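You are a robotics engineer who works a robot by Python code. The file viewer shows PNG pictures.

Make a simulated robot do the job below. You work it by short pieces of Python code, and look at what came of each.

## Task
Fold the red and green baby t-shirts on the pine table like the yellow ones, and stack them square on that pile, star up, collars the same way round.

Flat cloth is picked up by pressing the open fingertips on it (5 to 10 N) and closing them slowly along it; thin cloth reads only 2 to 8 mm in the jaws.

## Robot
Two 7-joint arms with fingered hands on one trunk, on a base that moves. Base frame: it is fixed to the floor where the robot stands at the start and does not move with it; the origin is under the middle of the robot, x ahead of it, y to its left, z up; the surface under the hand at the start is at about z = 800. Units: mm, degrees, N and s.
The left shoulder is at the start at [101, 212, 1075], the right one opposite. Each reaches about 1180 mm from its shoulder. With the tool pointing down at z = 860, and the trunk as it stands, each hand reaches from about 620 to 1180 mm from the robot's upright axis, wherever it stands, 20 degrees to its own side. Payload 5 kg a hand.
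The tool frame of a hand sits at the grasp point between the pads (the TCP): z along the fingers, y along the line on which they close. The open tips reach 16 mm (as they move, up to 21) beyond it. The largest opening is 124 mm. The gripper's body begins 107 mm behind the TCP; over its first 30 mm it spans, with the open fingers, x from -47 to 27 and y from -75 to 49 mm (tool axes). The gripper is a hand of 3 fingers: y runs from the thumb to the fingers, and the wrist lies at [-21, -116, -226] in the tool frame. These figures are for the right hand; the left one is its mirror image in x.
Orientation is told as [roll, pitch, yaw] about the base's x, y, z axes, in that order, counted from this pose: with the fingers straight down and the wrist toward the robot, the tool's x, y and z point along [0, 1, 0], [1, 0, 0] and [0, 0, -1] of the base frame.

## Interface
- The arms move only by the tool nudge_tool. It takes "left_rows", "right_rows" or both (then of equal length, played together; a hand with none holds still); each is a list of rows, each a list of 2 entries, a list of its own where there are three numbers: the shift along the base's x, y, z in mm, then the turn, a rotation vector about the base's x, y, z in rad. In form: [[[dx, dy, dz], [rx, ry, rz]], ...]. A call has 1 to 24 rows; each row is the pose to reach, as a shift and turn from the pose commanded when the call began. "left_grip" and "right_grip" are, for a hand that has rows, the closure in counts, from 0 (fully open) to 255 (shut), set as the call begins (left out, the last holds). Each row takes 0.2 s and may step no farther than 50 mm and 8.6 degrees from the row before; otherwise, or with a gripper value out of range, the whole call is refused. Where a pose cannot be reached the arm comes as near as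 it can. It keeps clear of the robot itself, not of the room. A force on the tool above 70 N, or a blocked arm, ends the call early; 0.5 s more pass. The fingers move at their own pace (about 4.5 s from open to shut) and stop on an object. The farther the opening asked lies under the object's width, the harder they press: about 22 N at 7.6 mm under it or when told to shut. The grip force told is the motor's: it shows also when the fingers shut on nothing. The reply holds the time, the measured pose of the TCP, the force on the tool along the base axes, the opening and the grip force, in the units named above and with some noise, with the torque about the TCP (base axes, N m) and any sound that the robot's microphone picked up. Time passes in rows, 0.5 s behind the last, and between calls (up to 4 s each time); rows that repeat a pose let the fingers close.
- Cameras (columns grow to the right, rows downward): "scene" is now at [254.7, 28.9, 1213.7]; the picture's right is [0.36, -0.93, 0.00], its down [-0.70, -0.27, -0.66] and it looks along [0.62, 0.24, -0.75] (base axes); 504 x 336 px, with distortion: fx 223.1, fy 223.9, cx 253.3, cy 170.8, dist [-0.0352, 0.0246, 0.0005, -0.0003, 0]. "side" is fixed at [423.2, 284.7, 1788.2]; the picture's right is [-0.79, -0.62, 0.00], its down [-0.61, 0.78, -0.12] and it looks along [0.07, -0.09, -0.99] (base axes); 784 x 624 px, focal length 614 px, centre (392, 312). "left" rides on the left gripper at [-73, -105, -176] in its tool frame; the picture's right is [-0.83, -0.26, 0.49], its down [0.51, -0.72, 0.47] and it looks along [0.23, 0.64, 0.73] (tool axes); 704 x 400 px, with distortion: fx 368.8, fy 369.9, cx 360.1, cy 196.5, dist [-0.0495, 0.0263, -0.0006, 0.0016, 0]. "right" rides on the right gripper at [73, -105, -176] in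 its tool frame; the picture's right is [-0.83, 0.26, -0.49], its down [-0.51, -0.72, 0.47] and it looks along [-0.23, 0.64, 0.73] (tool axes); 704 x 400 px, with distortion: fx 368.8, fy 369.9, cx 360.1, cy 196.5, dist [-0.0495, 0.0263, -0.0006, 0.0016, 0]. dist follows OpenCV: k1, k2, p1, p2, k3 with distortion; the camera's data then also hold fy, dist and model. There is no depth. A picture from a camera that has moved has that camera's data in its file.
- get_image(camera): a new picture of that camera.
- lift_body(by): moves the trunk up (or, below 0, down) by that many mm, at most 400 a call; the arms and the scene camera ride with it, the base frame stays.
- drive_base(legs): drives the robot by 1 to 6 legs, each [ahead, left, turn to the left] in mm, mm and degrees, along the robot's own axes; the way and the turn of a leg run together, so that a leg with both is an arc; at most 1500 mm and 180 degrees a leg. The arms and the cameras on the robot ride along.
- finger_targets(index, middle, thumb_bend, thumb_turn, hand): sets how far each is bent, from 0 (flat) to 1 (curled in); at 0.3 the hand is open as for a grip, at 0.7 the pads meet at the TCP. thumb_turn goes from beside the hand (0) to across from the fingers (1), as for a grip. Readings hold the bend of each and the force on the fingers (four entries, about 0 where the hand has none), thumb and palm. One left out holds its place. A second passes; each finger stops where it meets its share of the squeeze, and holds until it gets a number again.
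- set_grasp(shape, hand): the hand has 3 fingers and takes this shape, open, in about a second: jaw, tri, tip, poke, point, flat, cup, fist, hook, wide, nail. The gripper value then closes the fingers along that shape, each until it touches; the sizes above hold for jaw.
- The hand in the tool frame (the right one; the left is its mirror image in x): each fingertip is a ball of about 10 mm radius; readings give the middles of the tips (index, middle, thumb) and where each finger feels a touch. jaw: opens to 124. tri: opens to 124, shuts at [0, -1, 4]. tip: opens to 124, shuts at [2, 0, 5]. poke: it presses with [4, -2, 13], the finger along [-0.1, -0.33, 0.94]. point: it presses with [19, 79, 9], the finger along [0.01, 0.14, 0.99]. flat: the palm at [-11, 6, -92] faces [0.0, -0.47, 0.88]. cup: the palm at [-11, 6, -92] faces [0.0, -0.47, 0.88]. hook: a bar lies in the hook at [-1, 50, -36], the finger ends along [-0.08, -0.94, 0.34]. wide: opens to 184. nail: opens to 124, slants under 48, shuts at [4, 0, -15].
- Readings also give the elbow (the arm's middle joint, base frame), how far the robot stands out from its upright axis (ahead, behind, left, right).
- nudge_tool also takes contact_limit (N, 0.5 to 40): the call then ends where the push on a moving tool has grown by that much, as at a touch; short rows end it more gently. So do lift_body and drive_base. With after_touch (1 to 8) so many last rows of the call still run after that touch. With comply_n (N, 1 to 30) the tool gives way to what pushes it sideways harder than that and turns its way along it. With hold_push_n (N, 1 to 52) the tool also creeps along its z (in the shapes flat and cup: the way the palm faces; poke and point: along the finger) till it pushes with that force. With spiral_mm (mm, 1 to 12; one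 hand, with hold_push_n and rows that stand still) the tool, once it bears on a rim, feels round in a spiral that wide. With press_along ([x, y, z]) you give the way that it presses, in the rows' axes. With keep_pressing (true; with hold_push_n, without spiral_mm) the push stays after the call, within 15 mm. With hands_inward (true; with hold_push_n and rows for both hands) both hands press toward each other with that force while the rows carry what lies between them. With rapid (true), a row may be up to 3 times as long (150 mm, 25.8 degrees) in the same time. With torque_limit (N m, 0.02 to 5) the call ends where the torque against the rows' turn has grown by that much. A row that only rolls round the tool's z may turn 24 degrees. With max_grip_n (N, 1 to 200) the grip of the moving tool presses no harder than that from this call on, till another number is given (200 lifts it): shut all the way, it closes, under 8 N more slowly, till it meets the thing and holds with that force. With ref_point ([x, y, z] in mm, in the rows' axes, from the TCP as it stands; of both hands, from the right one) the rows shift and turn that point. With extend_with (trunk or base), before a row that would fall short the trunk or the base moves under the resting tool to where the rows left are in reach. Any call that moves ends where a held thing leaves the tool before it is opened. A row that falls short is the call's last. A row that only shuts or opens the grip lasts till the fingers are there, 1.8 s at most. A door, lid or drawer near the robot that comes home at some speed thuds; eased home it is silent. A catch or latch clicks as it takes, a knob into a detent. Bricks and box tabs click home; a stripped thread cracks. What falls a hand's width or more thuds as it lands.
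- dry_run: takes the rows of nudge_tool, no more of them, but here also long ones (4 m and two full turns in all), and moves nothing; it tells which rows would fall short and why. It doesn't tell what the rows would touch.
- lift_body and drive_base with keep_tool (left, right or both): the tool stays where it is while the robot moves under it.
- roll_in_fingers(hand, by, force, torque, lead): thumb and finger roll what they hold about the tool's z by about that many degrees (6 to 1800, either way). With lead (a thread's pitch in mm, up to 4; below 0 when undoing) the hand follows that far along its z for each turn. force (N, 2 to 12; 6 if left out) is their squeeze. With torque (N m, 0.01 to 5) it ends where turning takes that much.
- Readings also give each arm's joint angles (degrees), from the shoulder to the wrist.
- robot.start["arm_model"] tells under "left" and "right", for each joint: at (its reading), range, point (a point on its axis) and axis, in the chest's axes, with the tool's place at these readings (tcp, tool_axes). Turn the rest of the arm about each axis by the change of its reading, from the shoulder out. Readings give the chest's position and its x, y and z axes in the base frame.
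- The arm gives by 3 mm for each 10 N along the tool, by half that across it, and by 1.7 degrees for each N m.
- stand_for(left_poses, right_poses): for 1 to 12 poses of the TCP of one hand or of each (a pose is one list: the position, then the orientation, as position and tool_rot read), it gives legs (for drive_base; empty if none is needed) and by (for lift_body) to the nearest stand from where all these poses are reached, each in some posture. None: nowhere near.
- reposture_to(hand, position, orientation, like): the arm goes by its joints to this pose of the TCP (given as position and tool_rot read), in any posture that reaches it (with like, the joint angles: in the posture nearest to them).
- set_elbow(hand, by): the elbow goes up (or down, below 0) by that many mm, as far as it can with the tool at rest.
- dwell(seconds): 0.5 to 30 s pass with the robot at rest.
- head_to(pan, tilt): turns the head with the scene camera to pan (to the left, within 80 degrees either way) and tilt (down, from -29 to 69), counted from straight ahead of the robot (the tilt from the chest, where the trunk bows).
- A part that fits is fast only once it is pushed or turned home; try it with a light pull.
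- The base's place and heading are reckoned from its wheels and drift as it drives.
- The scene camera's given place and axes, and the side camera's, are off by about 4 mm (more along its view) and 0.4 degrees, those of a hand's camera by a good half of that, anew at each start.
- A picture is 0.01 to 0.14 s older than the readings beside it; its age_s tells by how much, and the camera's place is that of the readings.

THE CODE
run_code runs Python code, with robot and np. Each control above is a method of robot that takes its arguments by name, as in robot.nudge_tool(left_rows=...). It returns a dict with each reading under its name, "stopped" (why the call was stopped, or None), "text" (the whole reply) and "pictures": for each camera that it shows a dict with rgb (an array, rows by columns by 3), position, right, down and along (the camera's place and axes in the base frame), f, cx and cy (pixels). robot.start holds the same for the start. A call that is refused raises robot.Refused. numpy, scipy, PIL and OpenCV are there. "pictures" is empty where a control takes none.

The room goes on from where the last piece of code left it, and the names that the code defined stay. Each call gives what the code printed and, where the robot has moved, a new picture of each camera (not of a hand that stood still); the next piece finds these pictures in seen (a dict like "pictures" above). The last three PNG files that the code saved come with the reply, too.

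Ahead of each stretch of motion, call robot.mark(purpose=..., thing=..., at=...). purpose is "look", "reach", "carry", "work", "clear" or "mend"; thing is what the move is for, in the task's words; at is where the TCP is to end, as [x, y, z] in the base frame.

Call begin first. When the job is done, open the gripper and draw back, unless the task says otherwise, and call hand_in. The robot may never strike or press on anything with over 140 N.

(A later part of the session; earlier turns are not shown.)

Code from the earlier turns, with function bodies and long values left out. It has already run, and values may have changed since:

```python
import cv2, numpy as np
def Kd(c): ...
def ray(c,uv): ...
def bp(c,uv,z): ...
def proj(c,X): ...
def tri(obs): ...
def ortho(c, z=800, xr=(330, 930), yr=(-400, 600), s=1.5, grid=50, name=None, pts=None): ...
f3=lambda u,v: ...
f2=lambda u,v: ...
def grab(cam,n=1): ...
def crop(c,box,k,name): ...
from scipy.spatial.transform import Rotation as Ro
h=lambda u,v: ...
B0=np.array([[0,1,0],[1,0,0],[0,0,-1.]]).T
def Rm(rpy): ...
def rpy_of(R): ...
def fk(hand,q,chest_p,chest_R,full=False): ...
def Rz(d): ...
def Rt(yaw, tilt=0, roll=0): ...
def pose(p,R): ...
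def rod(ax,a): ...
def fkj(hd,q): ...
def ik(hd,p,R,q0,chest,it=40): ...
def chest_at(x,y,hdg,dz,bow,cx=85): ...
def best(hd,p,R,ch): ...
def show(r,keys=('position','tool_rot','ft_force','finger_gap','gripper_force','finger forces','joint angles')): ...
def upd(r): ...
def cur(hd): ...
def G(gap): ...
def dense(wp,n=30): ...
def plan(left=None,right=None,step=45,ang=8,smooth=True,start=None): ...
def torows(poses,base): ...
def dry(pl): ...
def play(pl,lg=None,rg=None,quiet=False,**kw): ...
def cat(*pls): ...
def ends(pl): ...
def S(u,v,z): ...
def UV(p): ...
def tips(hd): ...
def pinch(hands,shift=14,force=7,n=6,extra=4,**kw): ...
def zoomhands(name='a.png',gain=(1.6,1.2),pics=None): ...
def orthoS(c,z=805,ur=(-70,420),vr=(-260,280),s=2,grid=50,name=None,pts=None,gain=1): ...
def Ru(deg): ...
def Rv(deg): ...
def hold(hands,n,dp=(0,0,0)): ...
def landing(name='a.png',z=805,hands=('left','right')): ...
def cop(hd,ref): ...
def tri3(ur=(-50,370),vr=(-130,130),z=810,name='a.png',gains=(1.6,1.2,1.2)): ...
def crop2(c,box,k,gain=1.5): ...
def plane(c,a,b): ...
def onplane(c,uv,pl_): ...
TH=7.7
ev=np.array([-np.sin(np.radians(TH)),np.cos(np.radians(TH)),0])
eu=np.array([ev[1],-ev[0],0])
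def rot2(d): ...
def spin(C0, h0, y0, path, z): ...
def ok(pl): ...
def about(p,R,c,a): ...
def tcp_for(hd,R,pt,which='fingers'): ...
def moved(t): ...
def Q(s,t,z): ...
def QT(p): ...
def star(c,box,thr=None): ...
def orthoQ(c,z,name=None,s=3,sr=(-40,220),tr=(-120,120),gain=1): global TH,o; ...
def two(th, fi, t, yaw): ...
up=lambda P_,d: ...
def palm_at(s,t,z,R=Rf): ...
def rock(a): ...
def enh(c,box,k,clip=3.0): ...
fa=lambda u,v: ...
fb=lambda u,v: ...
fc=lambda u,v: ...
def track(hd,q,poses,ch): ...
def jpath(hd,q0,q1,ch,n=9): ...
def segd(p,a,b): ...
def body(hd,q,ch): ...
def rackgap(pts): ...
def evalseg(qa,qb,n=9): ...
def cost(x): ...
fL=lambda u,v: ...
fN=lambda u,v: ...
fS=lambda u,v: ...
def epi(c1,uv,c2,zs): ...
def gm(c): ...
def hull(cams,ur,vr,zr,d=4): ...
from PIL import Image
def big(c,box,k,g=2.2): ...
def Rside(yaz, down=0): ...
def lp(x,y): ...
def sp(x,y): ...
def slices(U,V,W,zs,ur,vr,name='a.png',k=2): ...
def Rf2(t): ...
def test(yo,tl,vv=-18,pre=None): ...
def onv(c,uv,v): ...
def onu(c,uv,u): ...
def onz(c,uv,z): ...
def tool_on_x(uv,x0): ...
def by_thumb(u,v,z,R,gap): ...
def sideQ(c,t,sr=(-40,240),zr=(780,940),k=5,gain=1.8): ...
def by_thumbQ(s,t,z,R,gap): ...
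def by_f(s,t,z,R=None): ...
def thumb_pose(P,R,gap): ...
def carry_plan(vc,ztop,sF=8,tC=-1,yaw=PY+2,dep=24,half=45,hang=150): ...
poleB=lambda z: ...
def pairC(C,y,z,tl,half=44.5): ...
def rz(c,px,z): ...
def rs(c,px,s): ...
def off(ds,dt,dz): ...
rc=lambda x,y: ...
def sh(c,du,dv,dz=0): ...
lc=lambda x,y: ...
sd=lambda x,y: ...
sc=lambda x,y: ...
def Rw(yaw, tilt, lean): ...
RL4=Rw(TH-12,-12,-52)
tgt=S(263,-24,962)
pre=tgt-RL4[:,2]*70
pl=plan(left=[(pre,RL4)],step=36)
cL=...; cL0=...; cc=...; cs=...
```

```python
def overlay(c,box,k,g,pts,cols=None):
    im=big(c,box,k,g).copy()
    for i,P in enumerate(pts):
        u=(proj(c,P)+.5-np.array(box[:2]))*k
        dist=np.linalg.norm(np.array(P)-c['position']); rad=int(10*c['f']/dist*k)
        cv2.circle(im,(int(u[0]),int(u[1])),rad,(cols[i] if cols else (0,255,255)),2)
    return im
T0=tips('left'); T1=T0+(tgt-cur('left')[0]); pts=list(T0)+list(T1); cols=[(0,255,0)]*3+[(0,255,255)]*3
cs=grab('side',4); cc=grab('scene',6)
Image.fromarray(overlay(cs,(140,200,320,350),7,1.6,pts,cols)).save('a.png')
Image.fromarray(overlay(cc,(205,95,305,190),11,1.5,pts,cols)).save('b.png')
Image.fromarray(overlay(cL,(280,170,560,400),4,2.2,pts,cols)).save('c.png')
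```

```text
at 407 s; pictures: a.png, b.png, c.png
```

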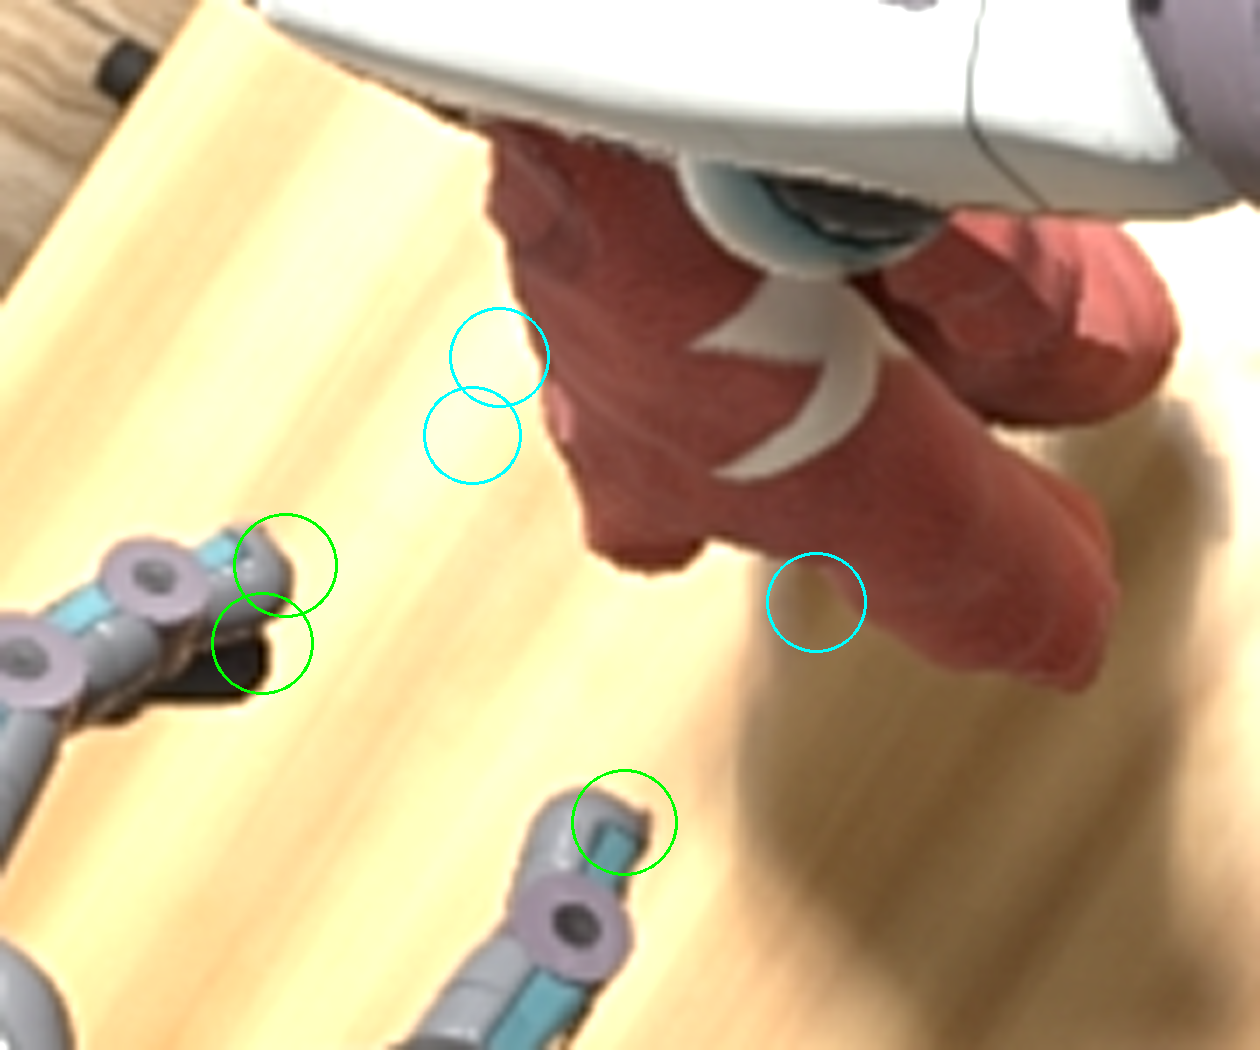

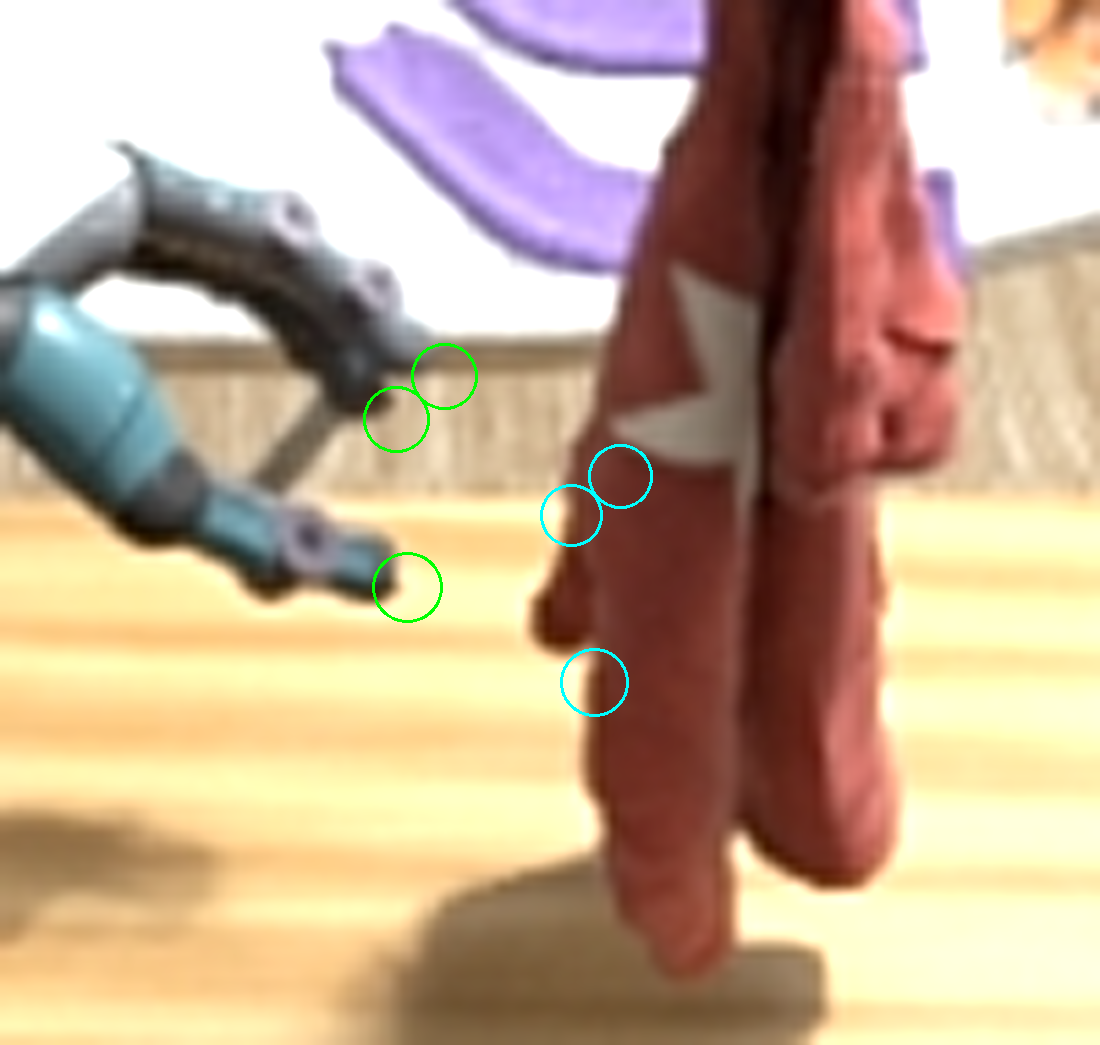

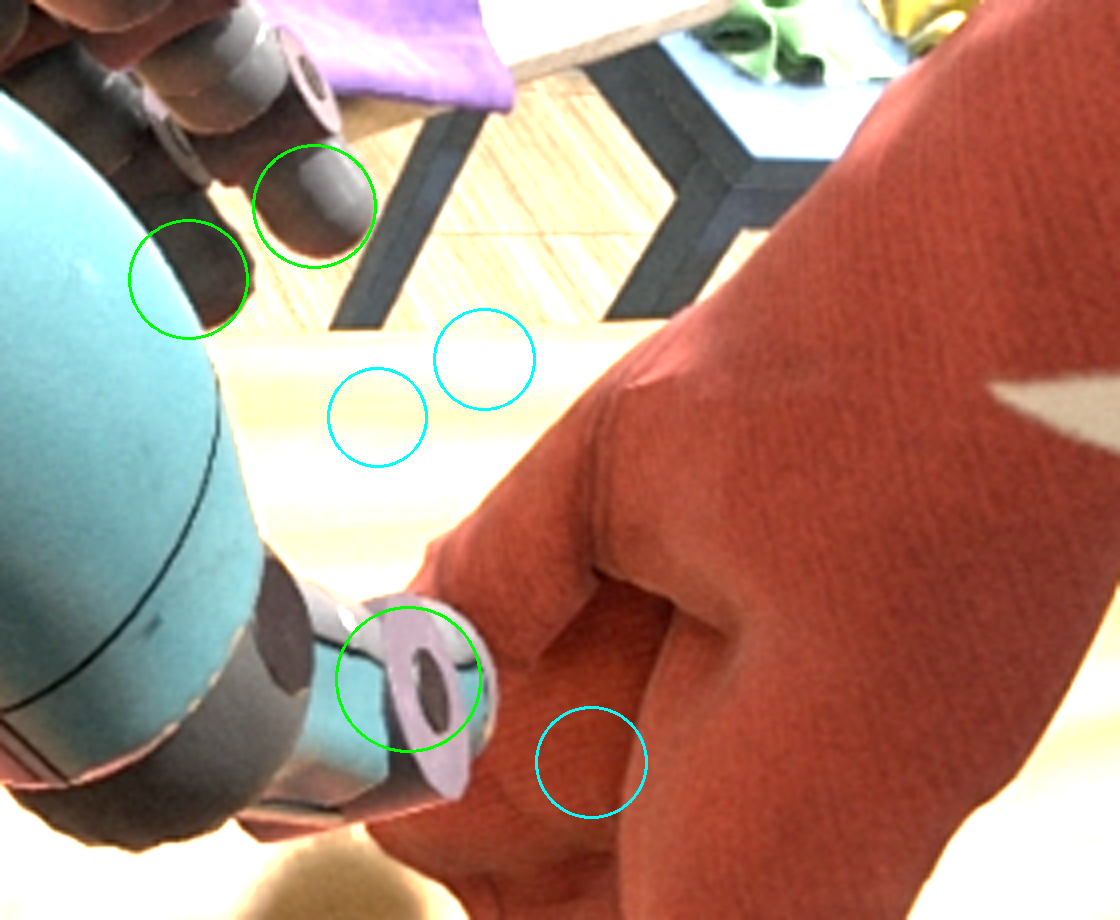

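```python
def align(c,P,px):
    c=dict(c); d=ray(c,px)[0]; w=np.array(P)-c['position']; c['position']=np.array(c['position'],float)+(w-d*(w@d)); return c
csA=align(cs,T0[0],(140+248/7-.5,200+570/7-.5)); ccA=align(cc,T0[2],(205+365/11-.5,95+566/11-.5))
print(UV(csA['position'])-UV(cs['position']),UV(ccA['position'])-UV(cc['position']))
sd=lambda x,y:(csA,(140+x/7-.43,200+y/7-.43)); sc=lambda x,y:(ccA,(205+x/11-.45,95+y/11-.45)); lc=lambda x,y:(cL,(280+x/4-.38,170+y/4-.38)); l0=lambda x,y:(cL0,(480+x/4-.38,70+y/4-.38))
for nm,obs in (('star L',[lc(985,387),sd(710,475),sc(610,428),l0(413,845)]),('cuff near',[lc(535,665),sd(702,545),l0(258,1165)]),('cuff left',[lc(428,548),sd(590,545),l0(150,1095)]),('cuff sc',[sd(620,565),sc(535,625)]),('bump',[lc(630,385),sd(565,435),l0(215,915)]),('armpit',[lc(672,600),l0(345,1058),sd(740,545)])):
    X,e=tri(obs); print(nm,UV(X).round(0),X[2],e)
```

```text
[-4.65152125 -4.24147891] [ -3.54870619 -11.98172096]
star L [221. -39.] 1049.0 [0.2 1.8 1.5 0.5]
cuff near [246. -29.] 945.8 [2.3 1.5 3.1]
cuff left [267. -16.] 953.0 [2.7 2.5 0.3]
cuff sc [264. -18.] 930.8 [1.7 1.7]
bump [263. -32.] 1003.3 [0.8 0.3 0.9]
armpit [230. -31.] 987.9 [3.8 3.3 1.3]
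at 407 s; pictures: none, as the robot has not moved
```

```python
tgt=S(264,-33,965)
pl=plan(left=[(tgt,RL4)],step=20)
if ok(pl):
    robot.mark(purpose='mend',thing='red t-shirt',at=tgt.round().tolist())
    r=play(pl,lg=G(46))
    c1=grab('left',1)
    r=play(hold(['left'],8),lg=255)
    cL=grab('left',2); cs=grab('side',2)
    Image.fromarray(np.hstack([big(c1,(280,130,560,400),2.7,2.2),big(cL,(280,130,560,400),2.7,2.2)])).save('a.png')
```

```text
dry: every row is in reach
left fingertips at the last pose, as now bent (base frame): [[729.0, 288.0, 974.0], [730.0, 303.0, 954.0], [654.0, 287.0, 958.0]]
t 408.9 stopped None
  left position=[691.7, 293.7, 965.1] tool_rot=[-52.6, -7.4, 5.1] ft_force=[-0.9, 0.1, 0.5] finger_gap=46.9 gripper_force=0.1 finger forces=[0.1, 0.0, 0.1, 0.0, 0.0, 0.0] joint angles=[55.5, 40.8, -54.9, 106.7, 44.1, -30.5, 69.9]
  right position=[672.9, 254.7, 1195.7] tool_rot=[-0.2, -24.9, 18.1] ft_force=[0.1, -0.3, -1.1] finger_gap=0.0 gripper_force=21.9 finger forces=[0.0, 0.1, 0.1, 0.1, 0.1, 0.0] joint angles=[68.7, 33.9, -41.8, 129.0, 22.7, -90.2, 47.3]
t 413.0 stopped None
  left position=[692.0, 293.6, 965.1] tool_rot=[-52.6, -7.4, 5.1] ft_force=[-1.0, -0.1, 0.5] finger_gap=0.0 gripper_force=22.3 finger forces=[0.1, 0.0, 0.1, 0.0, 0.0, 0.0] joint angles=[55.5, 40.8, -54.9, 106.8, 44.1, -30.5, 69.9]
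  right position=[673.2, 254.3, 1195.5] tool_rot=[-0.2, -24.9, 18.0] ft_force=[0.3, -0.5, -1.0] finger_gap=0.0 gripper_force=21.8 finger forces=[0.1, 0.1, 0.1, 0.0, 0.0, 0.0] joint angles=[68.7, 33.9, -41.8, 129.0, 22.7, -90.2, 47.3]
at 414 s; pictures: scene, left, side, a.png
```

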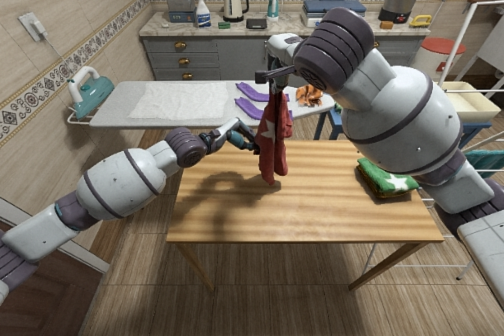

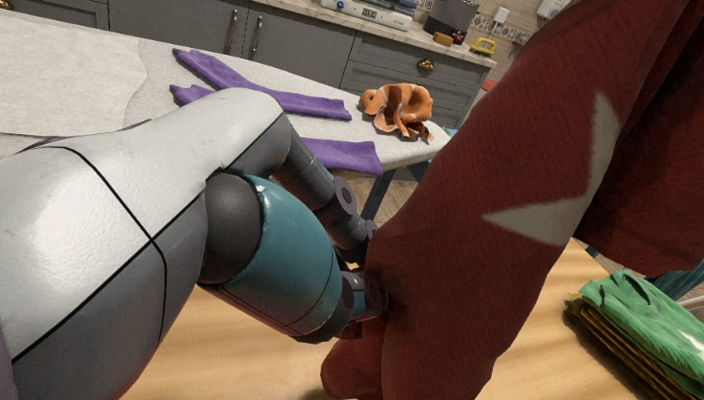

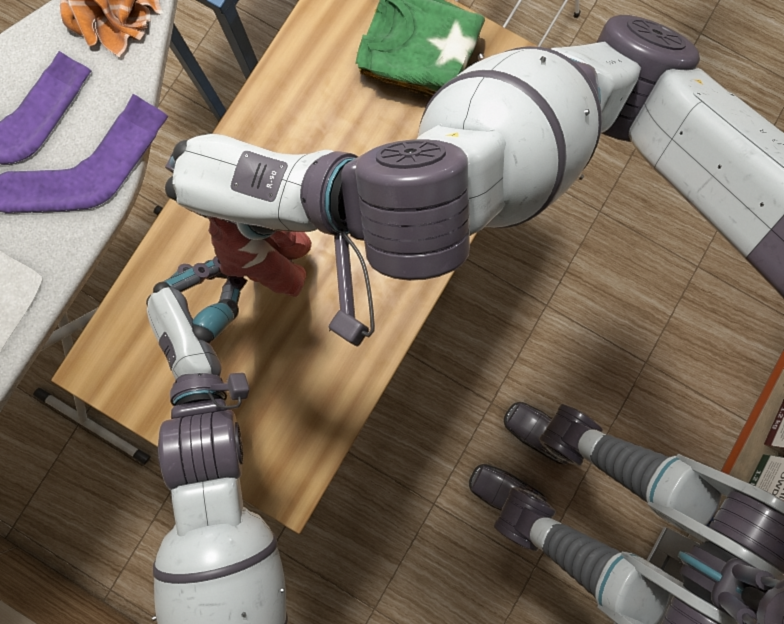

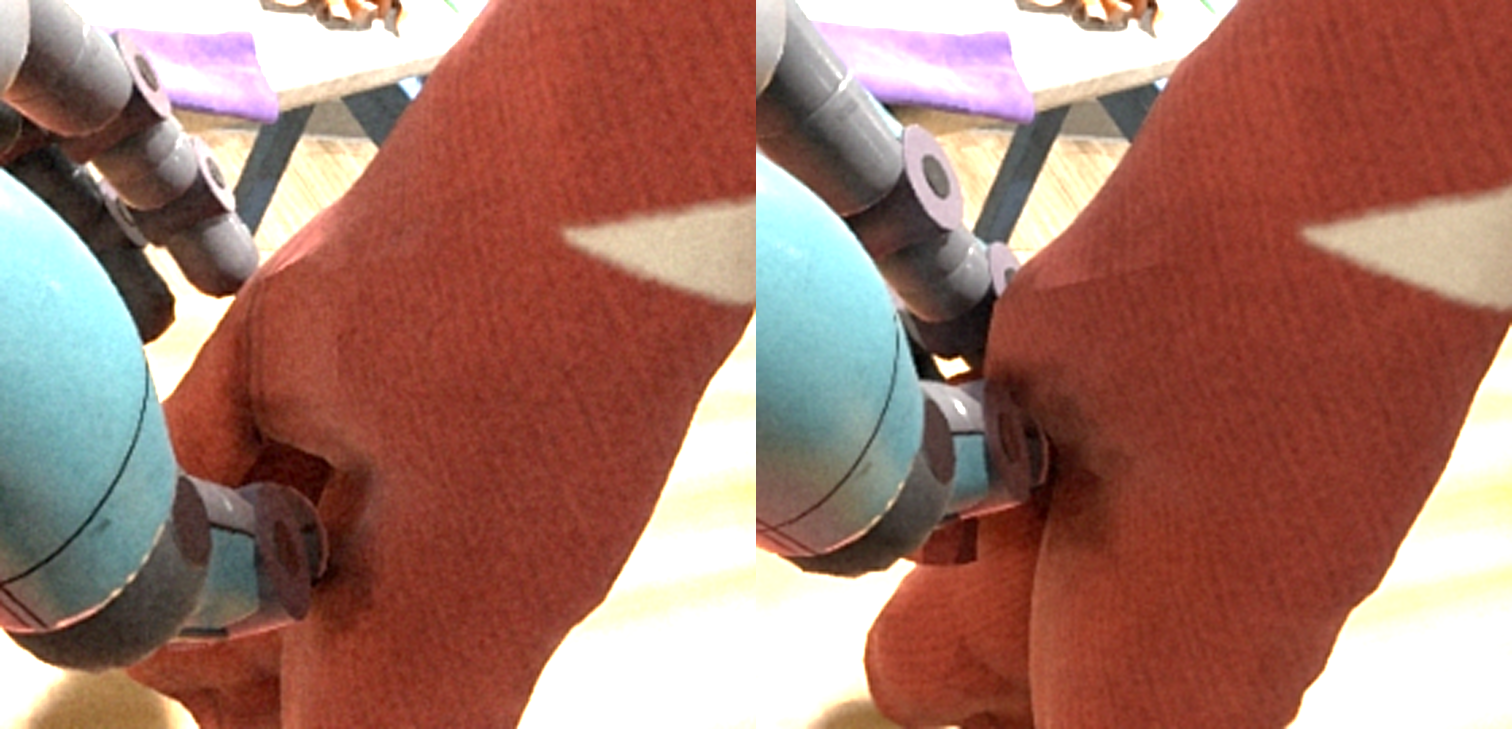

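```python
RL5=Rw(TH-8,-35,-5); RR5=Rt(TH+8,-38,0)
WR=[(S(280,-70,1190),Rt(TH+9,-30)),(S(325,-70,1180),Rt(TH+8,-35)),(S(365,-70,1165),RR5)]
WL=[(S(290,40,992),Rw(TH-10,-20,-36)),(S(328,105,1033),Rw(TH-9,-28,-20)),(S(365,140,1078),RL5)]
pl=plan(left=WL,right=WR,step=26,ang=6)
print([round(np.linalg.norm(a[0]-b[0])) for a,b in zip(pl['left'],pl['right'])])
if ok(pl):
    robot.mark(purpose='mend',thing='red t-shirt',at=WL[-1][0].round().tolist())
    r=play(pl)
    cc=grab('scene',3); cs=grab('side',2)
    Image.fromarray(big(cc,(170,50,350,200),7,1.4)).save('a.png'); Image.fromarray(big(cs,(20,120,300,400),4,1.4)).save('b.png')
```

```text
[229, 226, 226, 225, 224, 225, 227, 226, 225, 227]
dry: every row is in reach
left fingertips at the last pose, as now bent (base frame): [[774.0, 467.0, 1077.0], [773.0, 493.0, 1074.0], [760.0, 479.0, 1067.0]]
right fingertips at the last pose, as now bent (base frame): [[801.0, 275.0, 1163.0], [807.0, 255.0, 1165.0], [792.0, 266.0, 1157.0]]
t 416.9 stopped None
  left position=[769.4, 478.8, 1078.0] tool_rot=[-6.1, -34.8, 3.0] ft_force=[0.1, -1.2, -0.3] finger_gap=0.0 gripper_force=22.1 finger forces=[0.0, 0.0, 0.0, 0.0, 0.1, 0.0] joint angles=[63.5, 46.4, -51.4, 112.9, 10.0, -53.4, 61.6]
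  right position=[797.1, 269.4, 1164.9] tool_rot=[-0.3, -38.2, 15.9] ft_force=[0.0, 0.1, -0.8] finger_gap=0.0 gripper_force=22.3 finger forces=[0.0, 0.0, 0.0, 0.0, 0.1, 0.0] joint angles=[65.0, 31.8, -44.3, 114.9, 5.9, -67.9, 48.4]
at 418 s; pictures: scene, right, left, side, a.png, b.png
```

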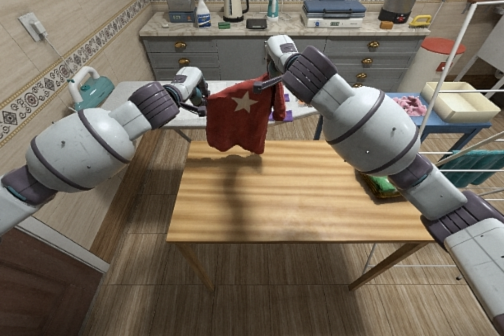

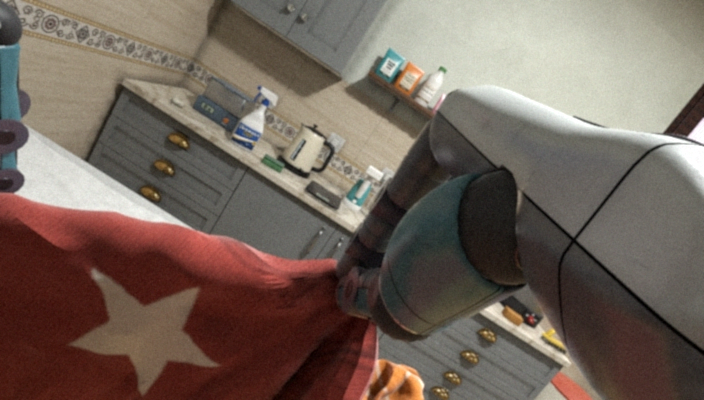

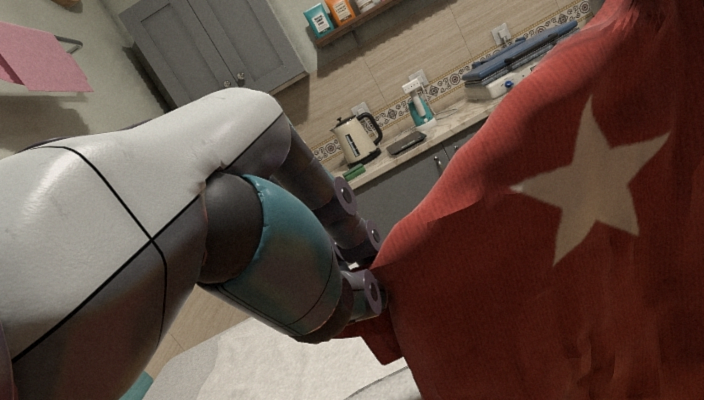

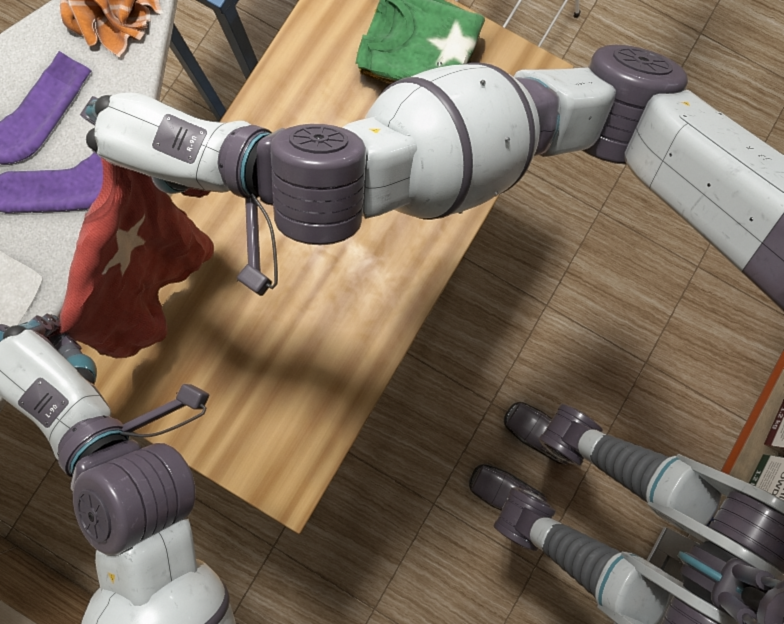

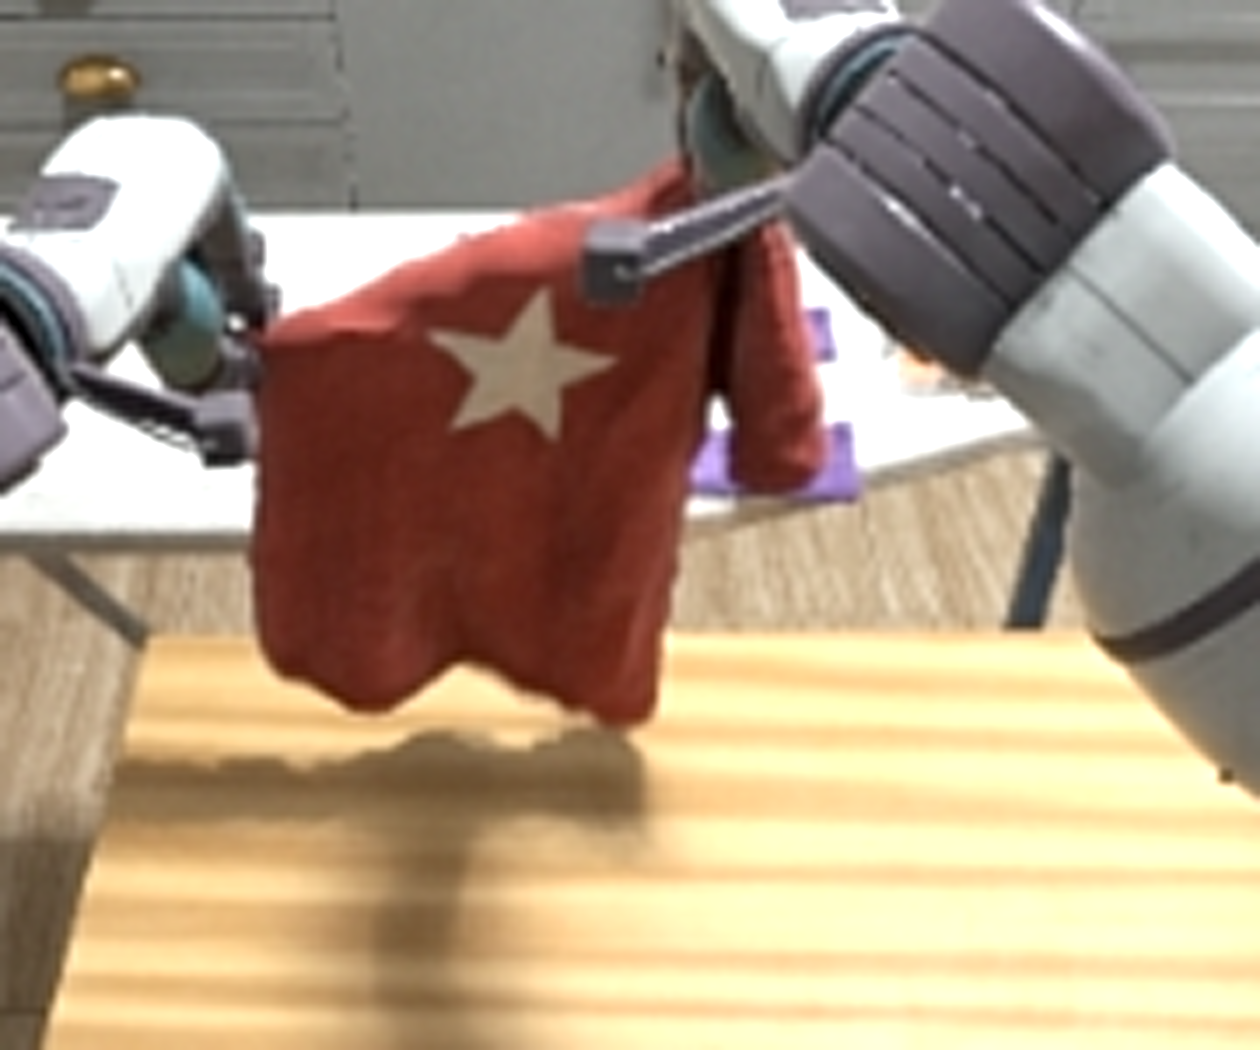

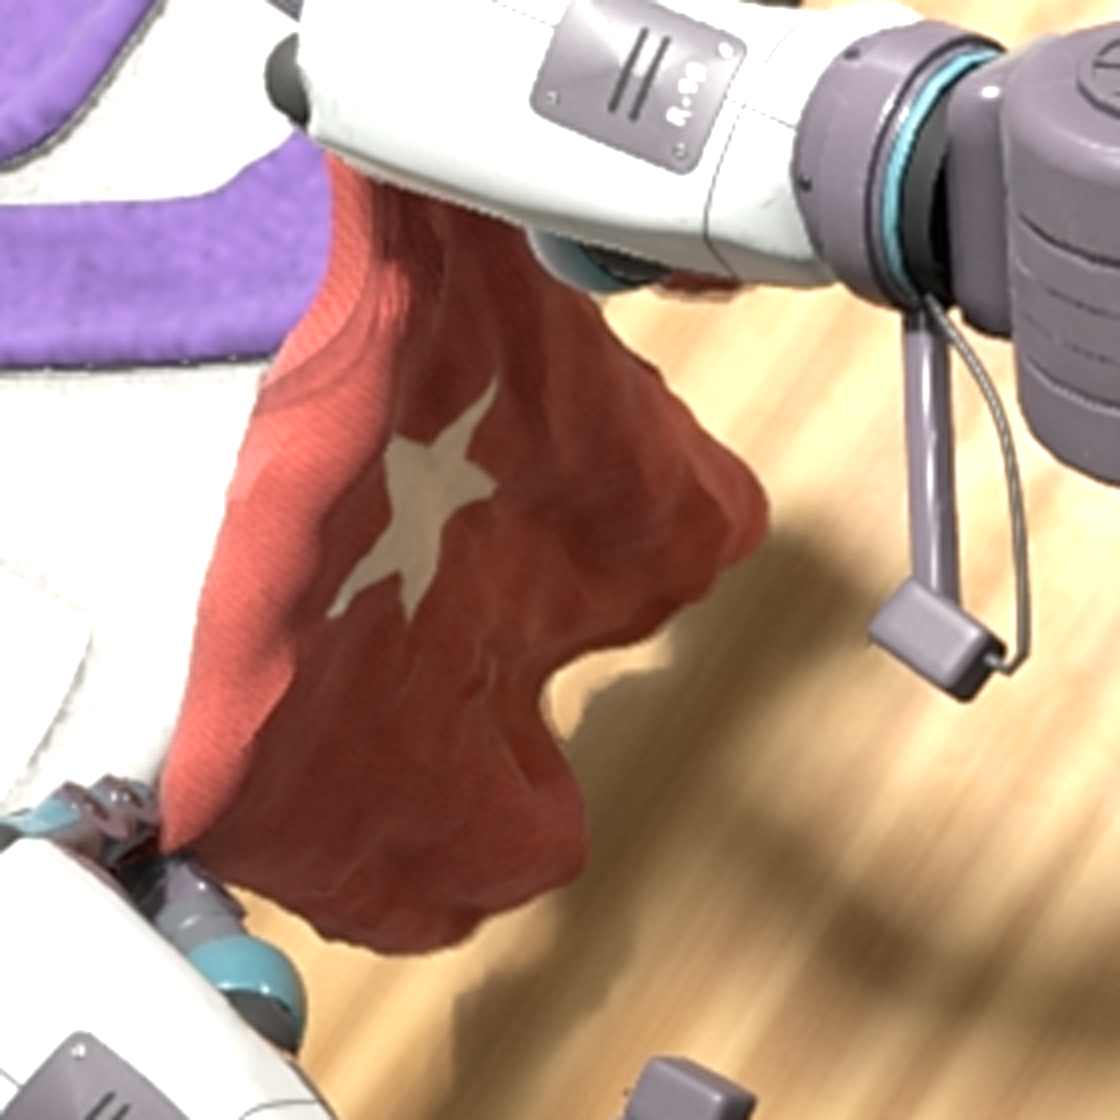

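```python
cc=grab('scene',4); cs=grab('side',3); cL=grab('left',2); cR=grab('right',2)
pts={'top':[(cL,(590,94)),(cR,(198,288))],'L':[(cL,(508,188)),(cR,(91,268))],'R':[(cL,(671,131)),(cR,(220,366))],'BL':[(cL,(553,266)),(cR,(69,346))],'BR':[(cL,(638,236)),(cR,(141,396))]}
P={}
for k_,ob in pts.items():
    X,e=tri(ob); P[k_]=np.r_[UV(X),X[2]]; print(k_,P[k_].round(0),e)
C=np.mean(list(P.values()),0); ax=(P['L']-P['R']+(P['BL']-P['BR'])); ax=ax[1:]/np.linalg.norm(ax[1:]); print('star centre',C.round(0),'tilt',np.degrees(np.arctan2(ax[1],ax[0])))
up=np.array([-ax[1],ax[0]])
for hd in ('left','right'):
    p=cur(hd)[0]; d=np.array([UV(p)[1]-C[1],p[2]-C[2]]); print(hd,'x',round(d@ax),'above star',round(d@up))
```

```text
top [ 340.    0. 1117.] [2.5 2.5]
L [ 338.   52. 1096.] [2.4 2.4]
R [ 343.  -32. 1080.] [2.7 2.7]
BL [ 343.   46. 1042.] [2.1 2.1]
BR [ 346.   -2. 1032.] [2.4 2.4]
star centre [ 342.   13. 1073.] tilt 10.93007802543232
left x 126 above star -20
right x -65 above star 106
at 419 s; pictures: none, as the robot has not moved
```

```python
RLa=Rw(TH-8,-35,-5); RLb=Rw(TH-8,-25,-5); RRa=Rt(TH+8,-38); RRb=Rt(TH+8,-28)
WR=[(S(392,-75,1145),RRa),(S(385,-75,1118),RRa),(S(320,-75,1078),RRa),(S(240,-75,1020),RRa),(S(170,-75,955),RRa),(S(100,-75,900),Rt(TH+8,-33)),(S(59,-75,842),RRb)]
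WL=[(S(392,122,1030),RLa),(S(385,118,995),RLa),(S(325,117,955),RLa),(S(260,117,898),RLa),(S(215,117,850),Rw(TH-8,-30,-5)),(S(192,117,836),RLb),(S(184,117,832),RLb)]
pl=plan(left=WL,right=WR,step=28,ang=6)
print([round(np.linalg.norm(a[0]-b[0])) for a,b in zip(pl['left'],pl['right'])])
if ok(pl):
    robot.mark(purpose='mend',thing='red t-shirt',at=WR[-1][0].round().tolist())
    r=play(pl)
    cs=grab('side',3); cc=grab('scene',3)
    orthoS(cs,806,ur=(-40,470),vr=(-260,270),s=2.2,name='a.png',gain=1.3)
```

```text
[228, 228, 229, 229, 228, 228, 228, 228, 228, 228, 226, 225, 223, 221, 221, 221, 222, 225, 229]
dry: every row is in reach
left fingertips at the last pose, as now bent (base frame): [[597.0, 420.0, 830.0], [596.0, 446.0, 827.0], [582.0, 430.0, 823.0]]
right fingertips at the last pose, as now bent (base frame): [[498.0, 229.0, 839.0], [504.0, 210.0, 841.0], [488.0, 220.0, 835.0]]
t 423.2 stopped None
  left position=[592.6, 430.7, 832.0] tool_rot=[-5.6, -24.9, 2.3] ft_force=[0.0, -0.8, -0.4] finger_gap=0.0 gripper_force=22.3 finger forces=[0.1, 0.0, 0.0, 0.0, 0.1, 0.1] joint angles=[38.0, 48.0, -55.3, 119.8, -11.4, -52.9, 73.1]
  right position=[494.7, 224.1, 842.2] tool_rot=[0.4, -28.0, 15.5] ft_force=[0.5, 0.4, -0.7] finger_gap=0.0 gripper_force=22.0 finger forces=[0.0, 0.1, 0.1, 0.0, 0.1, 0.1] joint angles=[22.9, 42.0, -54.2, 132.1, -29.0, -64.2, 67.1]
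at 423 s; pictures: scene, right, left, side, a.png
```

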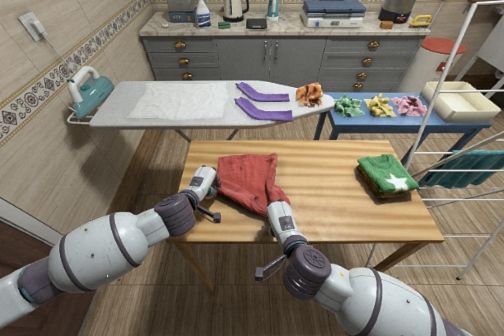

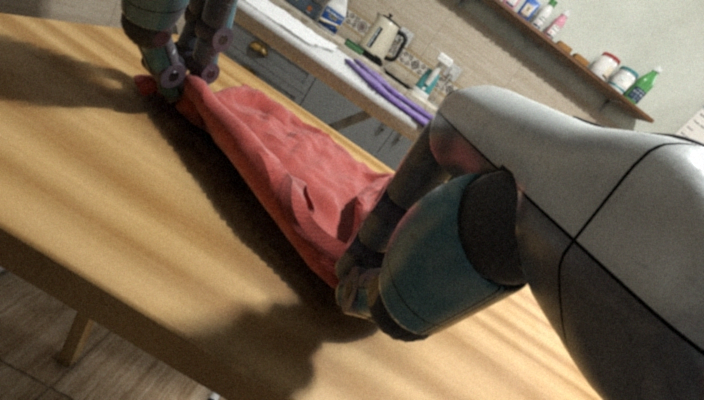

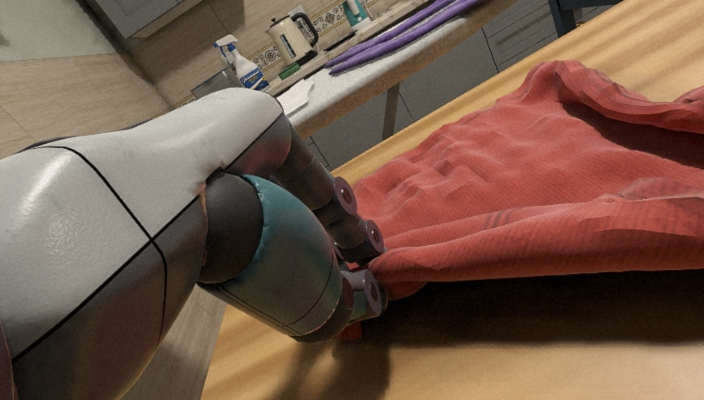

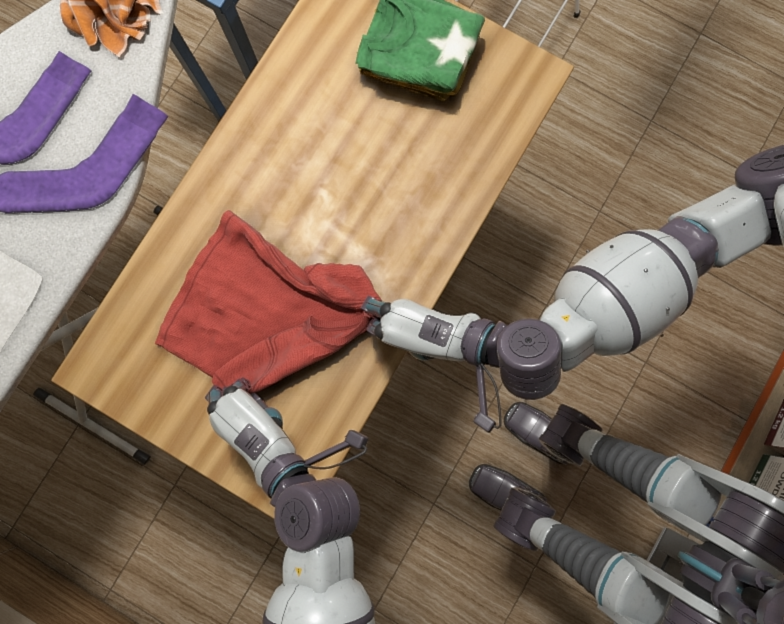

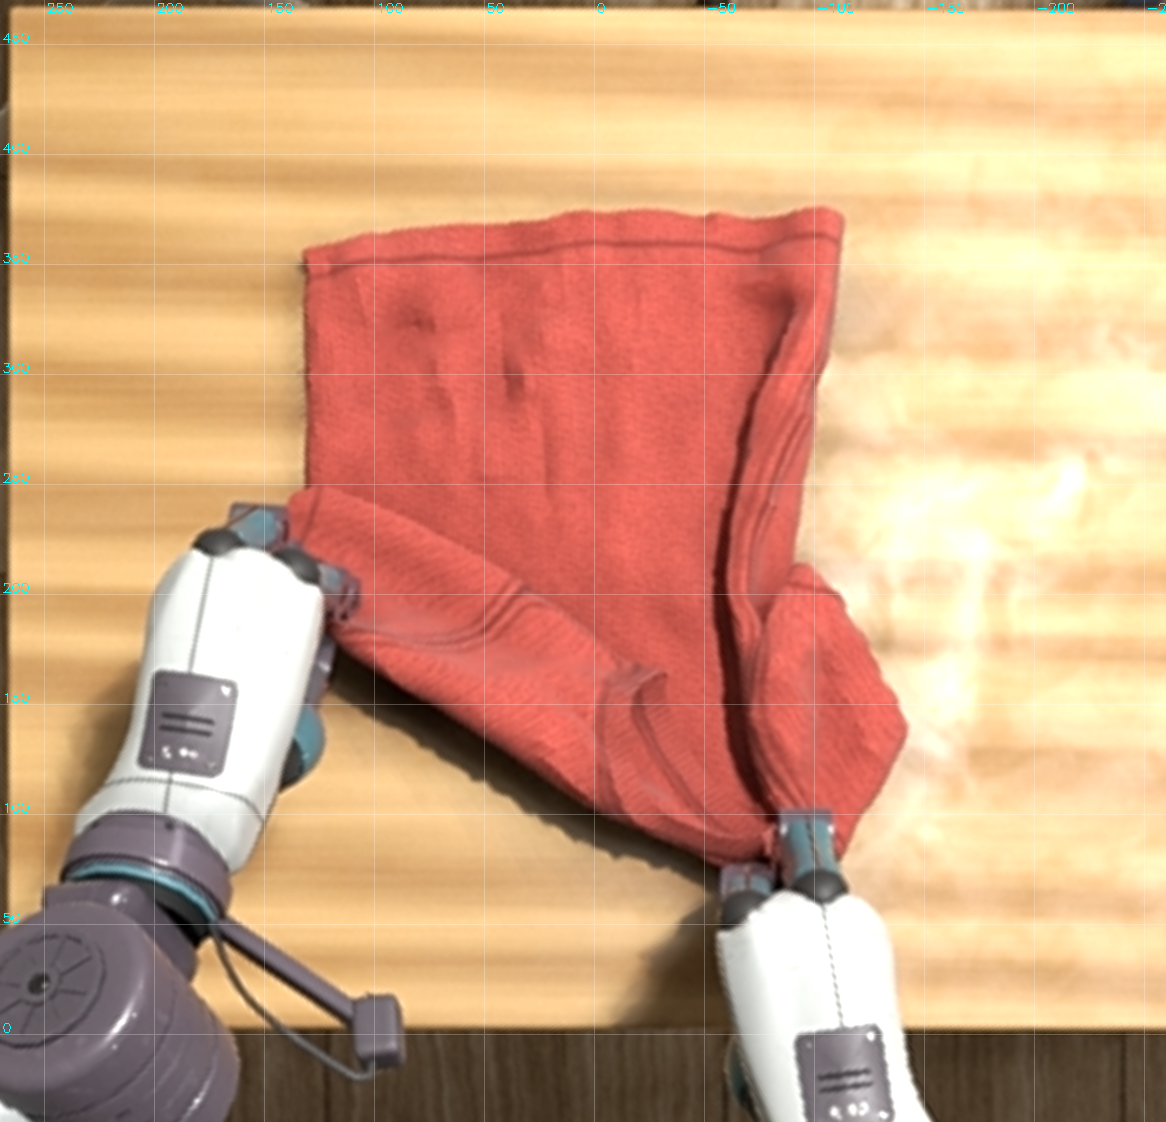

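```python
a,Ra=cur('left'); b,Rb=cur('right')
d=lambda du,dv,dz: eu*du+ev*dv+np.array([0,0,dz])
p1={'left':[(a+d(-1*i,1*i,1.5*i),Ra) for i in range(1,6)],'right':[(b+d(-1*i,0,0.8*i),Rb) for i in range(1,6)]}
p2=plan(left=[(a+d(-35,35,22),Ra),(S(150,190,900),Rt(TH-25,-8))],right=[(b+d(-32,-8,20),Rb),(S(50,-140,905),Rt(TH+15,-8))],step=30,start=ends(p1))
pl=cat(p1,p2)
if ok(pl):
    robot.mark(purpose='mend',thing='red t-shirt',at=pl['right'][-1][0].round().tolist())
    r=play(pl,G(32),G(32))
    cs=grab('side',3); cc=grab('scene',3)
    orthoS(cs,806,ur=(-40,470),vr=(-260,270),s=2.2,name='a.png',gain=1.3)
```

```text
dry: every row is in reach
left fingertips at the last pose, as now bent (base frame): [[549.0, 488.0, 895.0], [555.0, 513.0, 895.0], [537.0, 503.0, 894.0]]
right fingertips at the last pose, as now bent (base frame): [[496.0, 164.0, 901.0], [504.0, 146.0, 902.0], [486.0, 153.0, 901.0]]
t 426.0 stopped None
  left position=[548.6, 499.2, 899.9] tool_rot=[0.2, -8.0, -17.2] ft_force=[-0.3, -0.1, -0.3] finger_gap=33.8 gripper_force=0.1 finger forces=[0.0, 0.0, 0.1, 0.0, 0.0, 0.0] joint angles=[56.6, 64.1, -62.3, 125.2, 32.8, -49.7, 43.8]
  right position=[494.5, 158.2, 904.8] tool_rot=[-0.4, -8.1, 22.9] ft_force=[0.4, -0.2, -0.4] finger_gap=30.9 gripper_force=0.0 finger forces=[0.1, 0.0, 0.0, 0.0, 0.0, 0.2] joint angles=[36.4, 53.7, -48.5, 139.7, 14.1, -73.3, 53.3]
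at 426 s; pictures: scene, right, left, side, a.png
```

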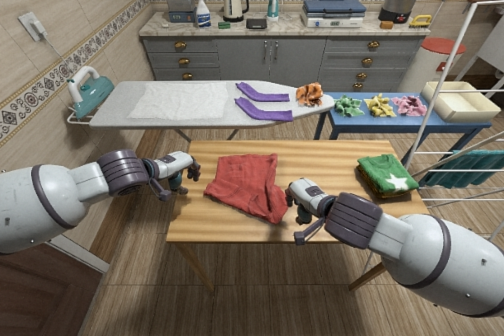

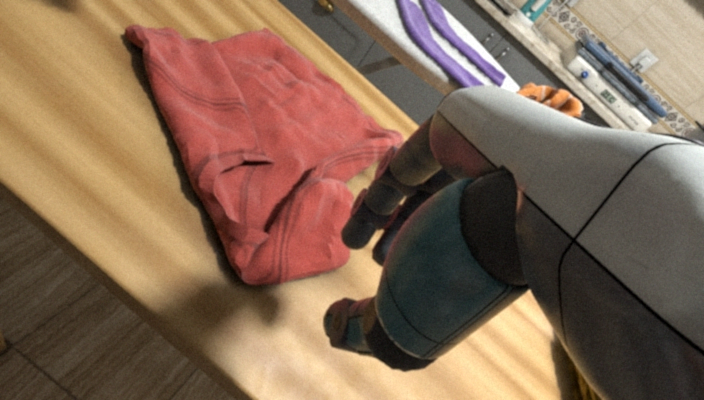

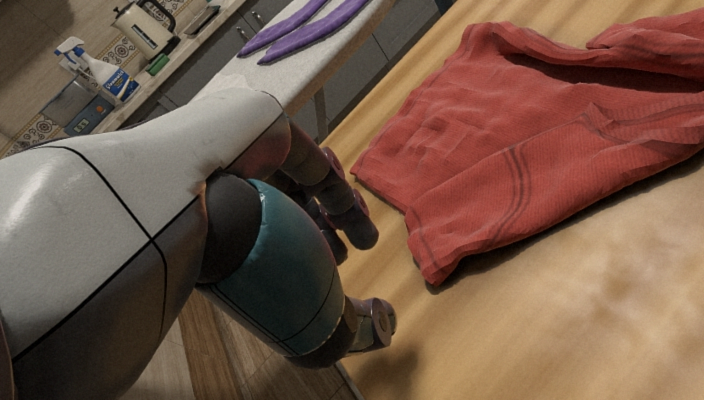

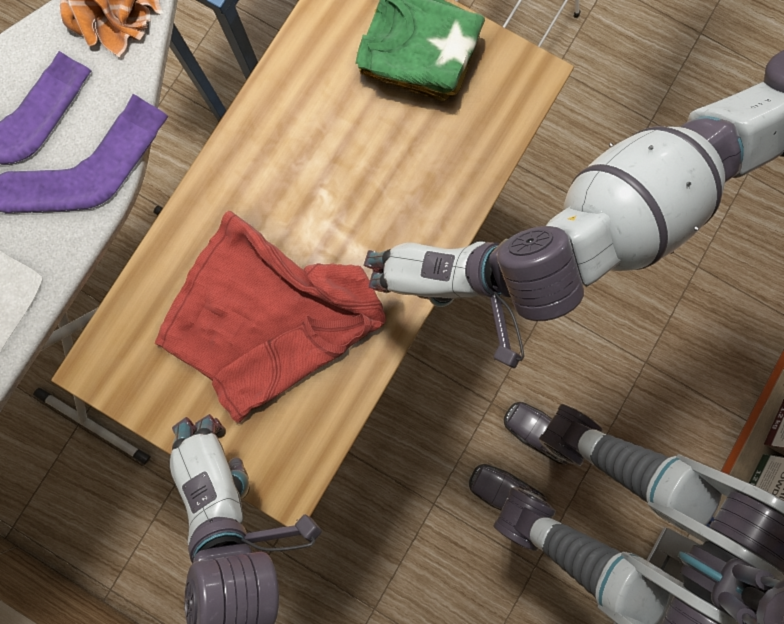

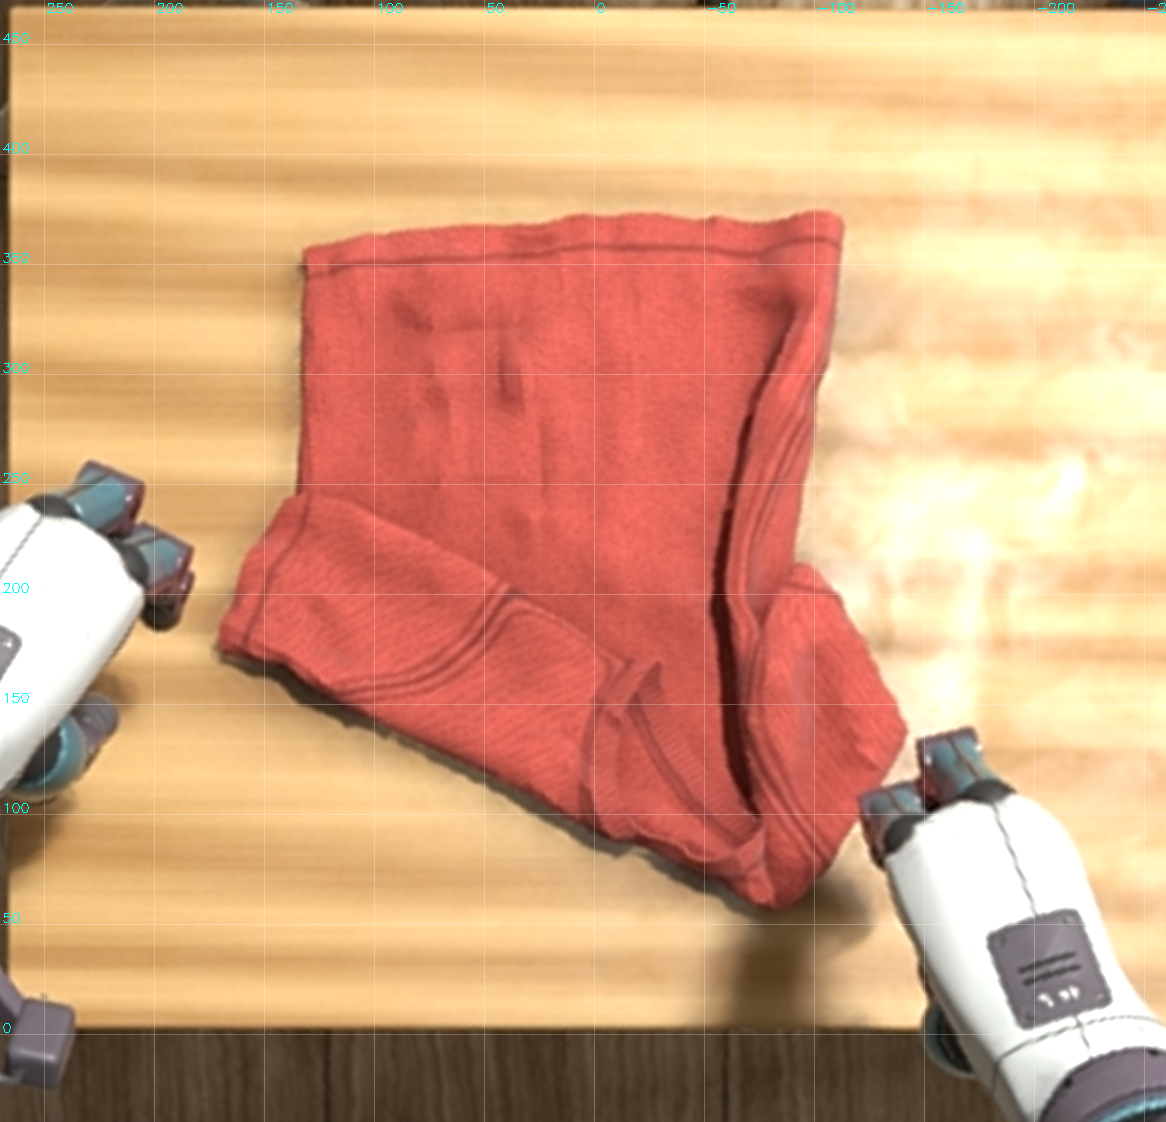

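```python
cL=grab('left',3); cR=grab('right',4); cs=grab('side',6)
orthoS(cs,812,ur=(40,290),vr=(-170,10),s=5,grid=20,name='a.png',gain=1.25)
Image.fromarray(big(cR,(190,110,410,300),6,1.4)).save('b.png')
Image.fromarray(big(cL,(380,0,704,310),4,1.9)).save('c.png')
```

```text
at 426 s; pictures: a.png, b.png, c.png
```

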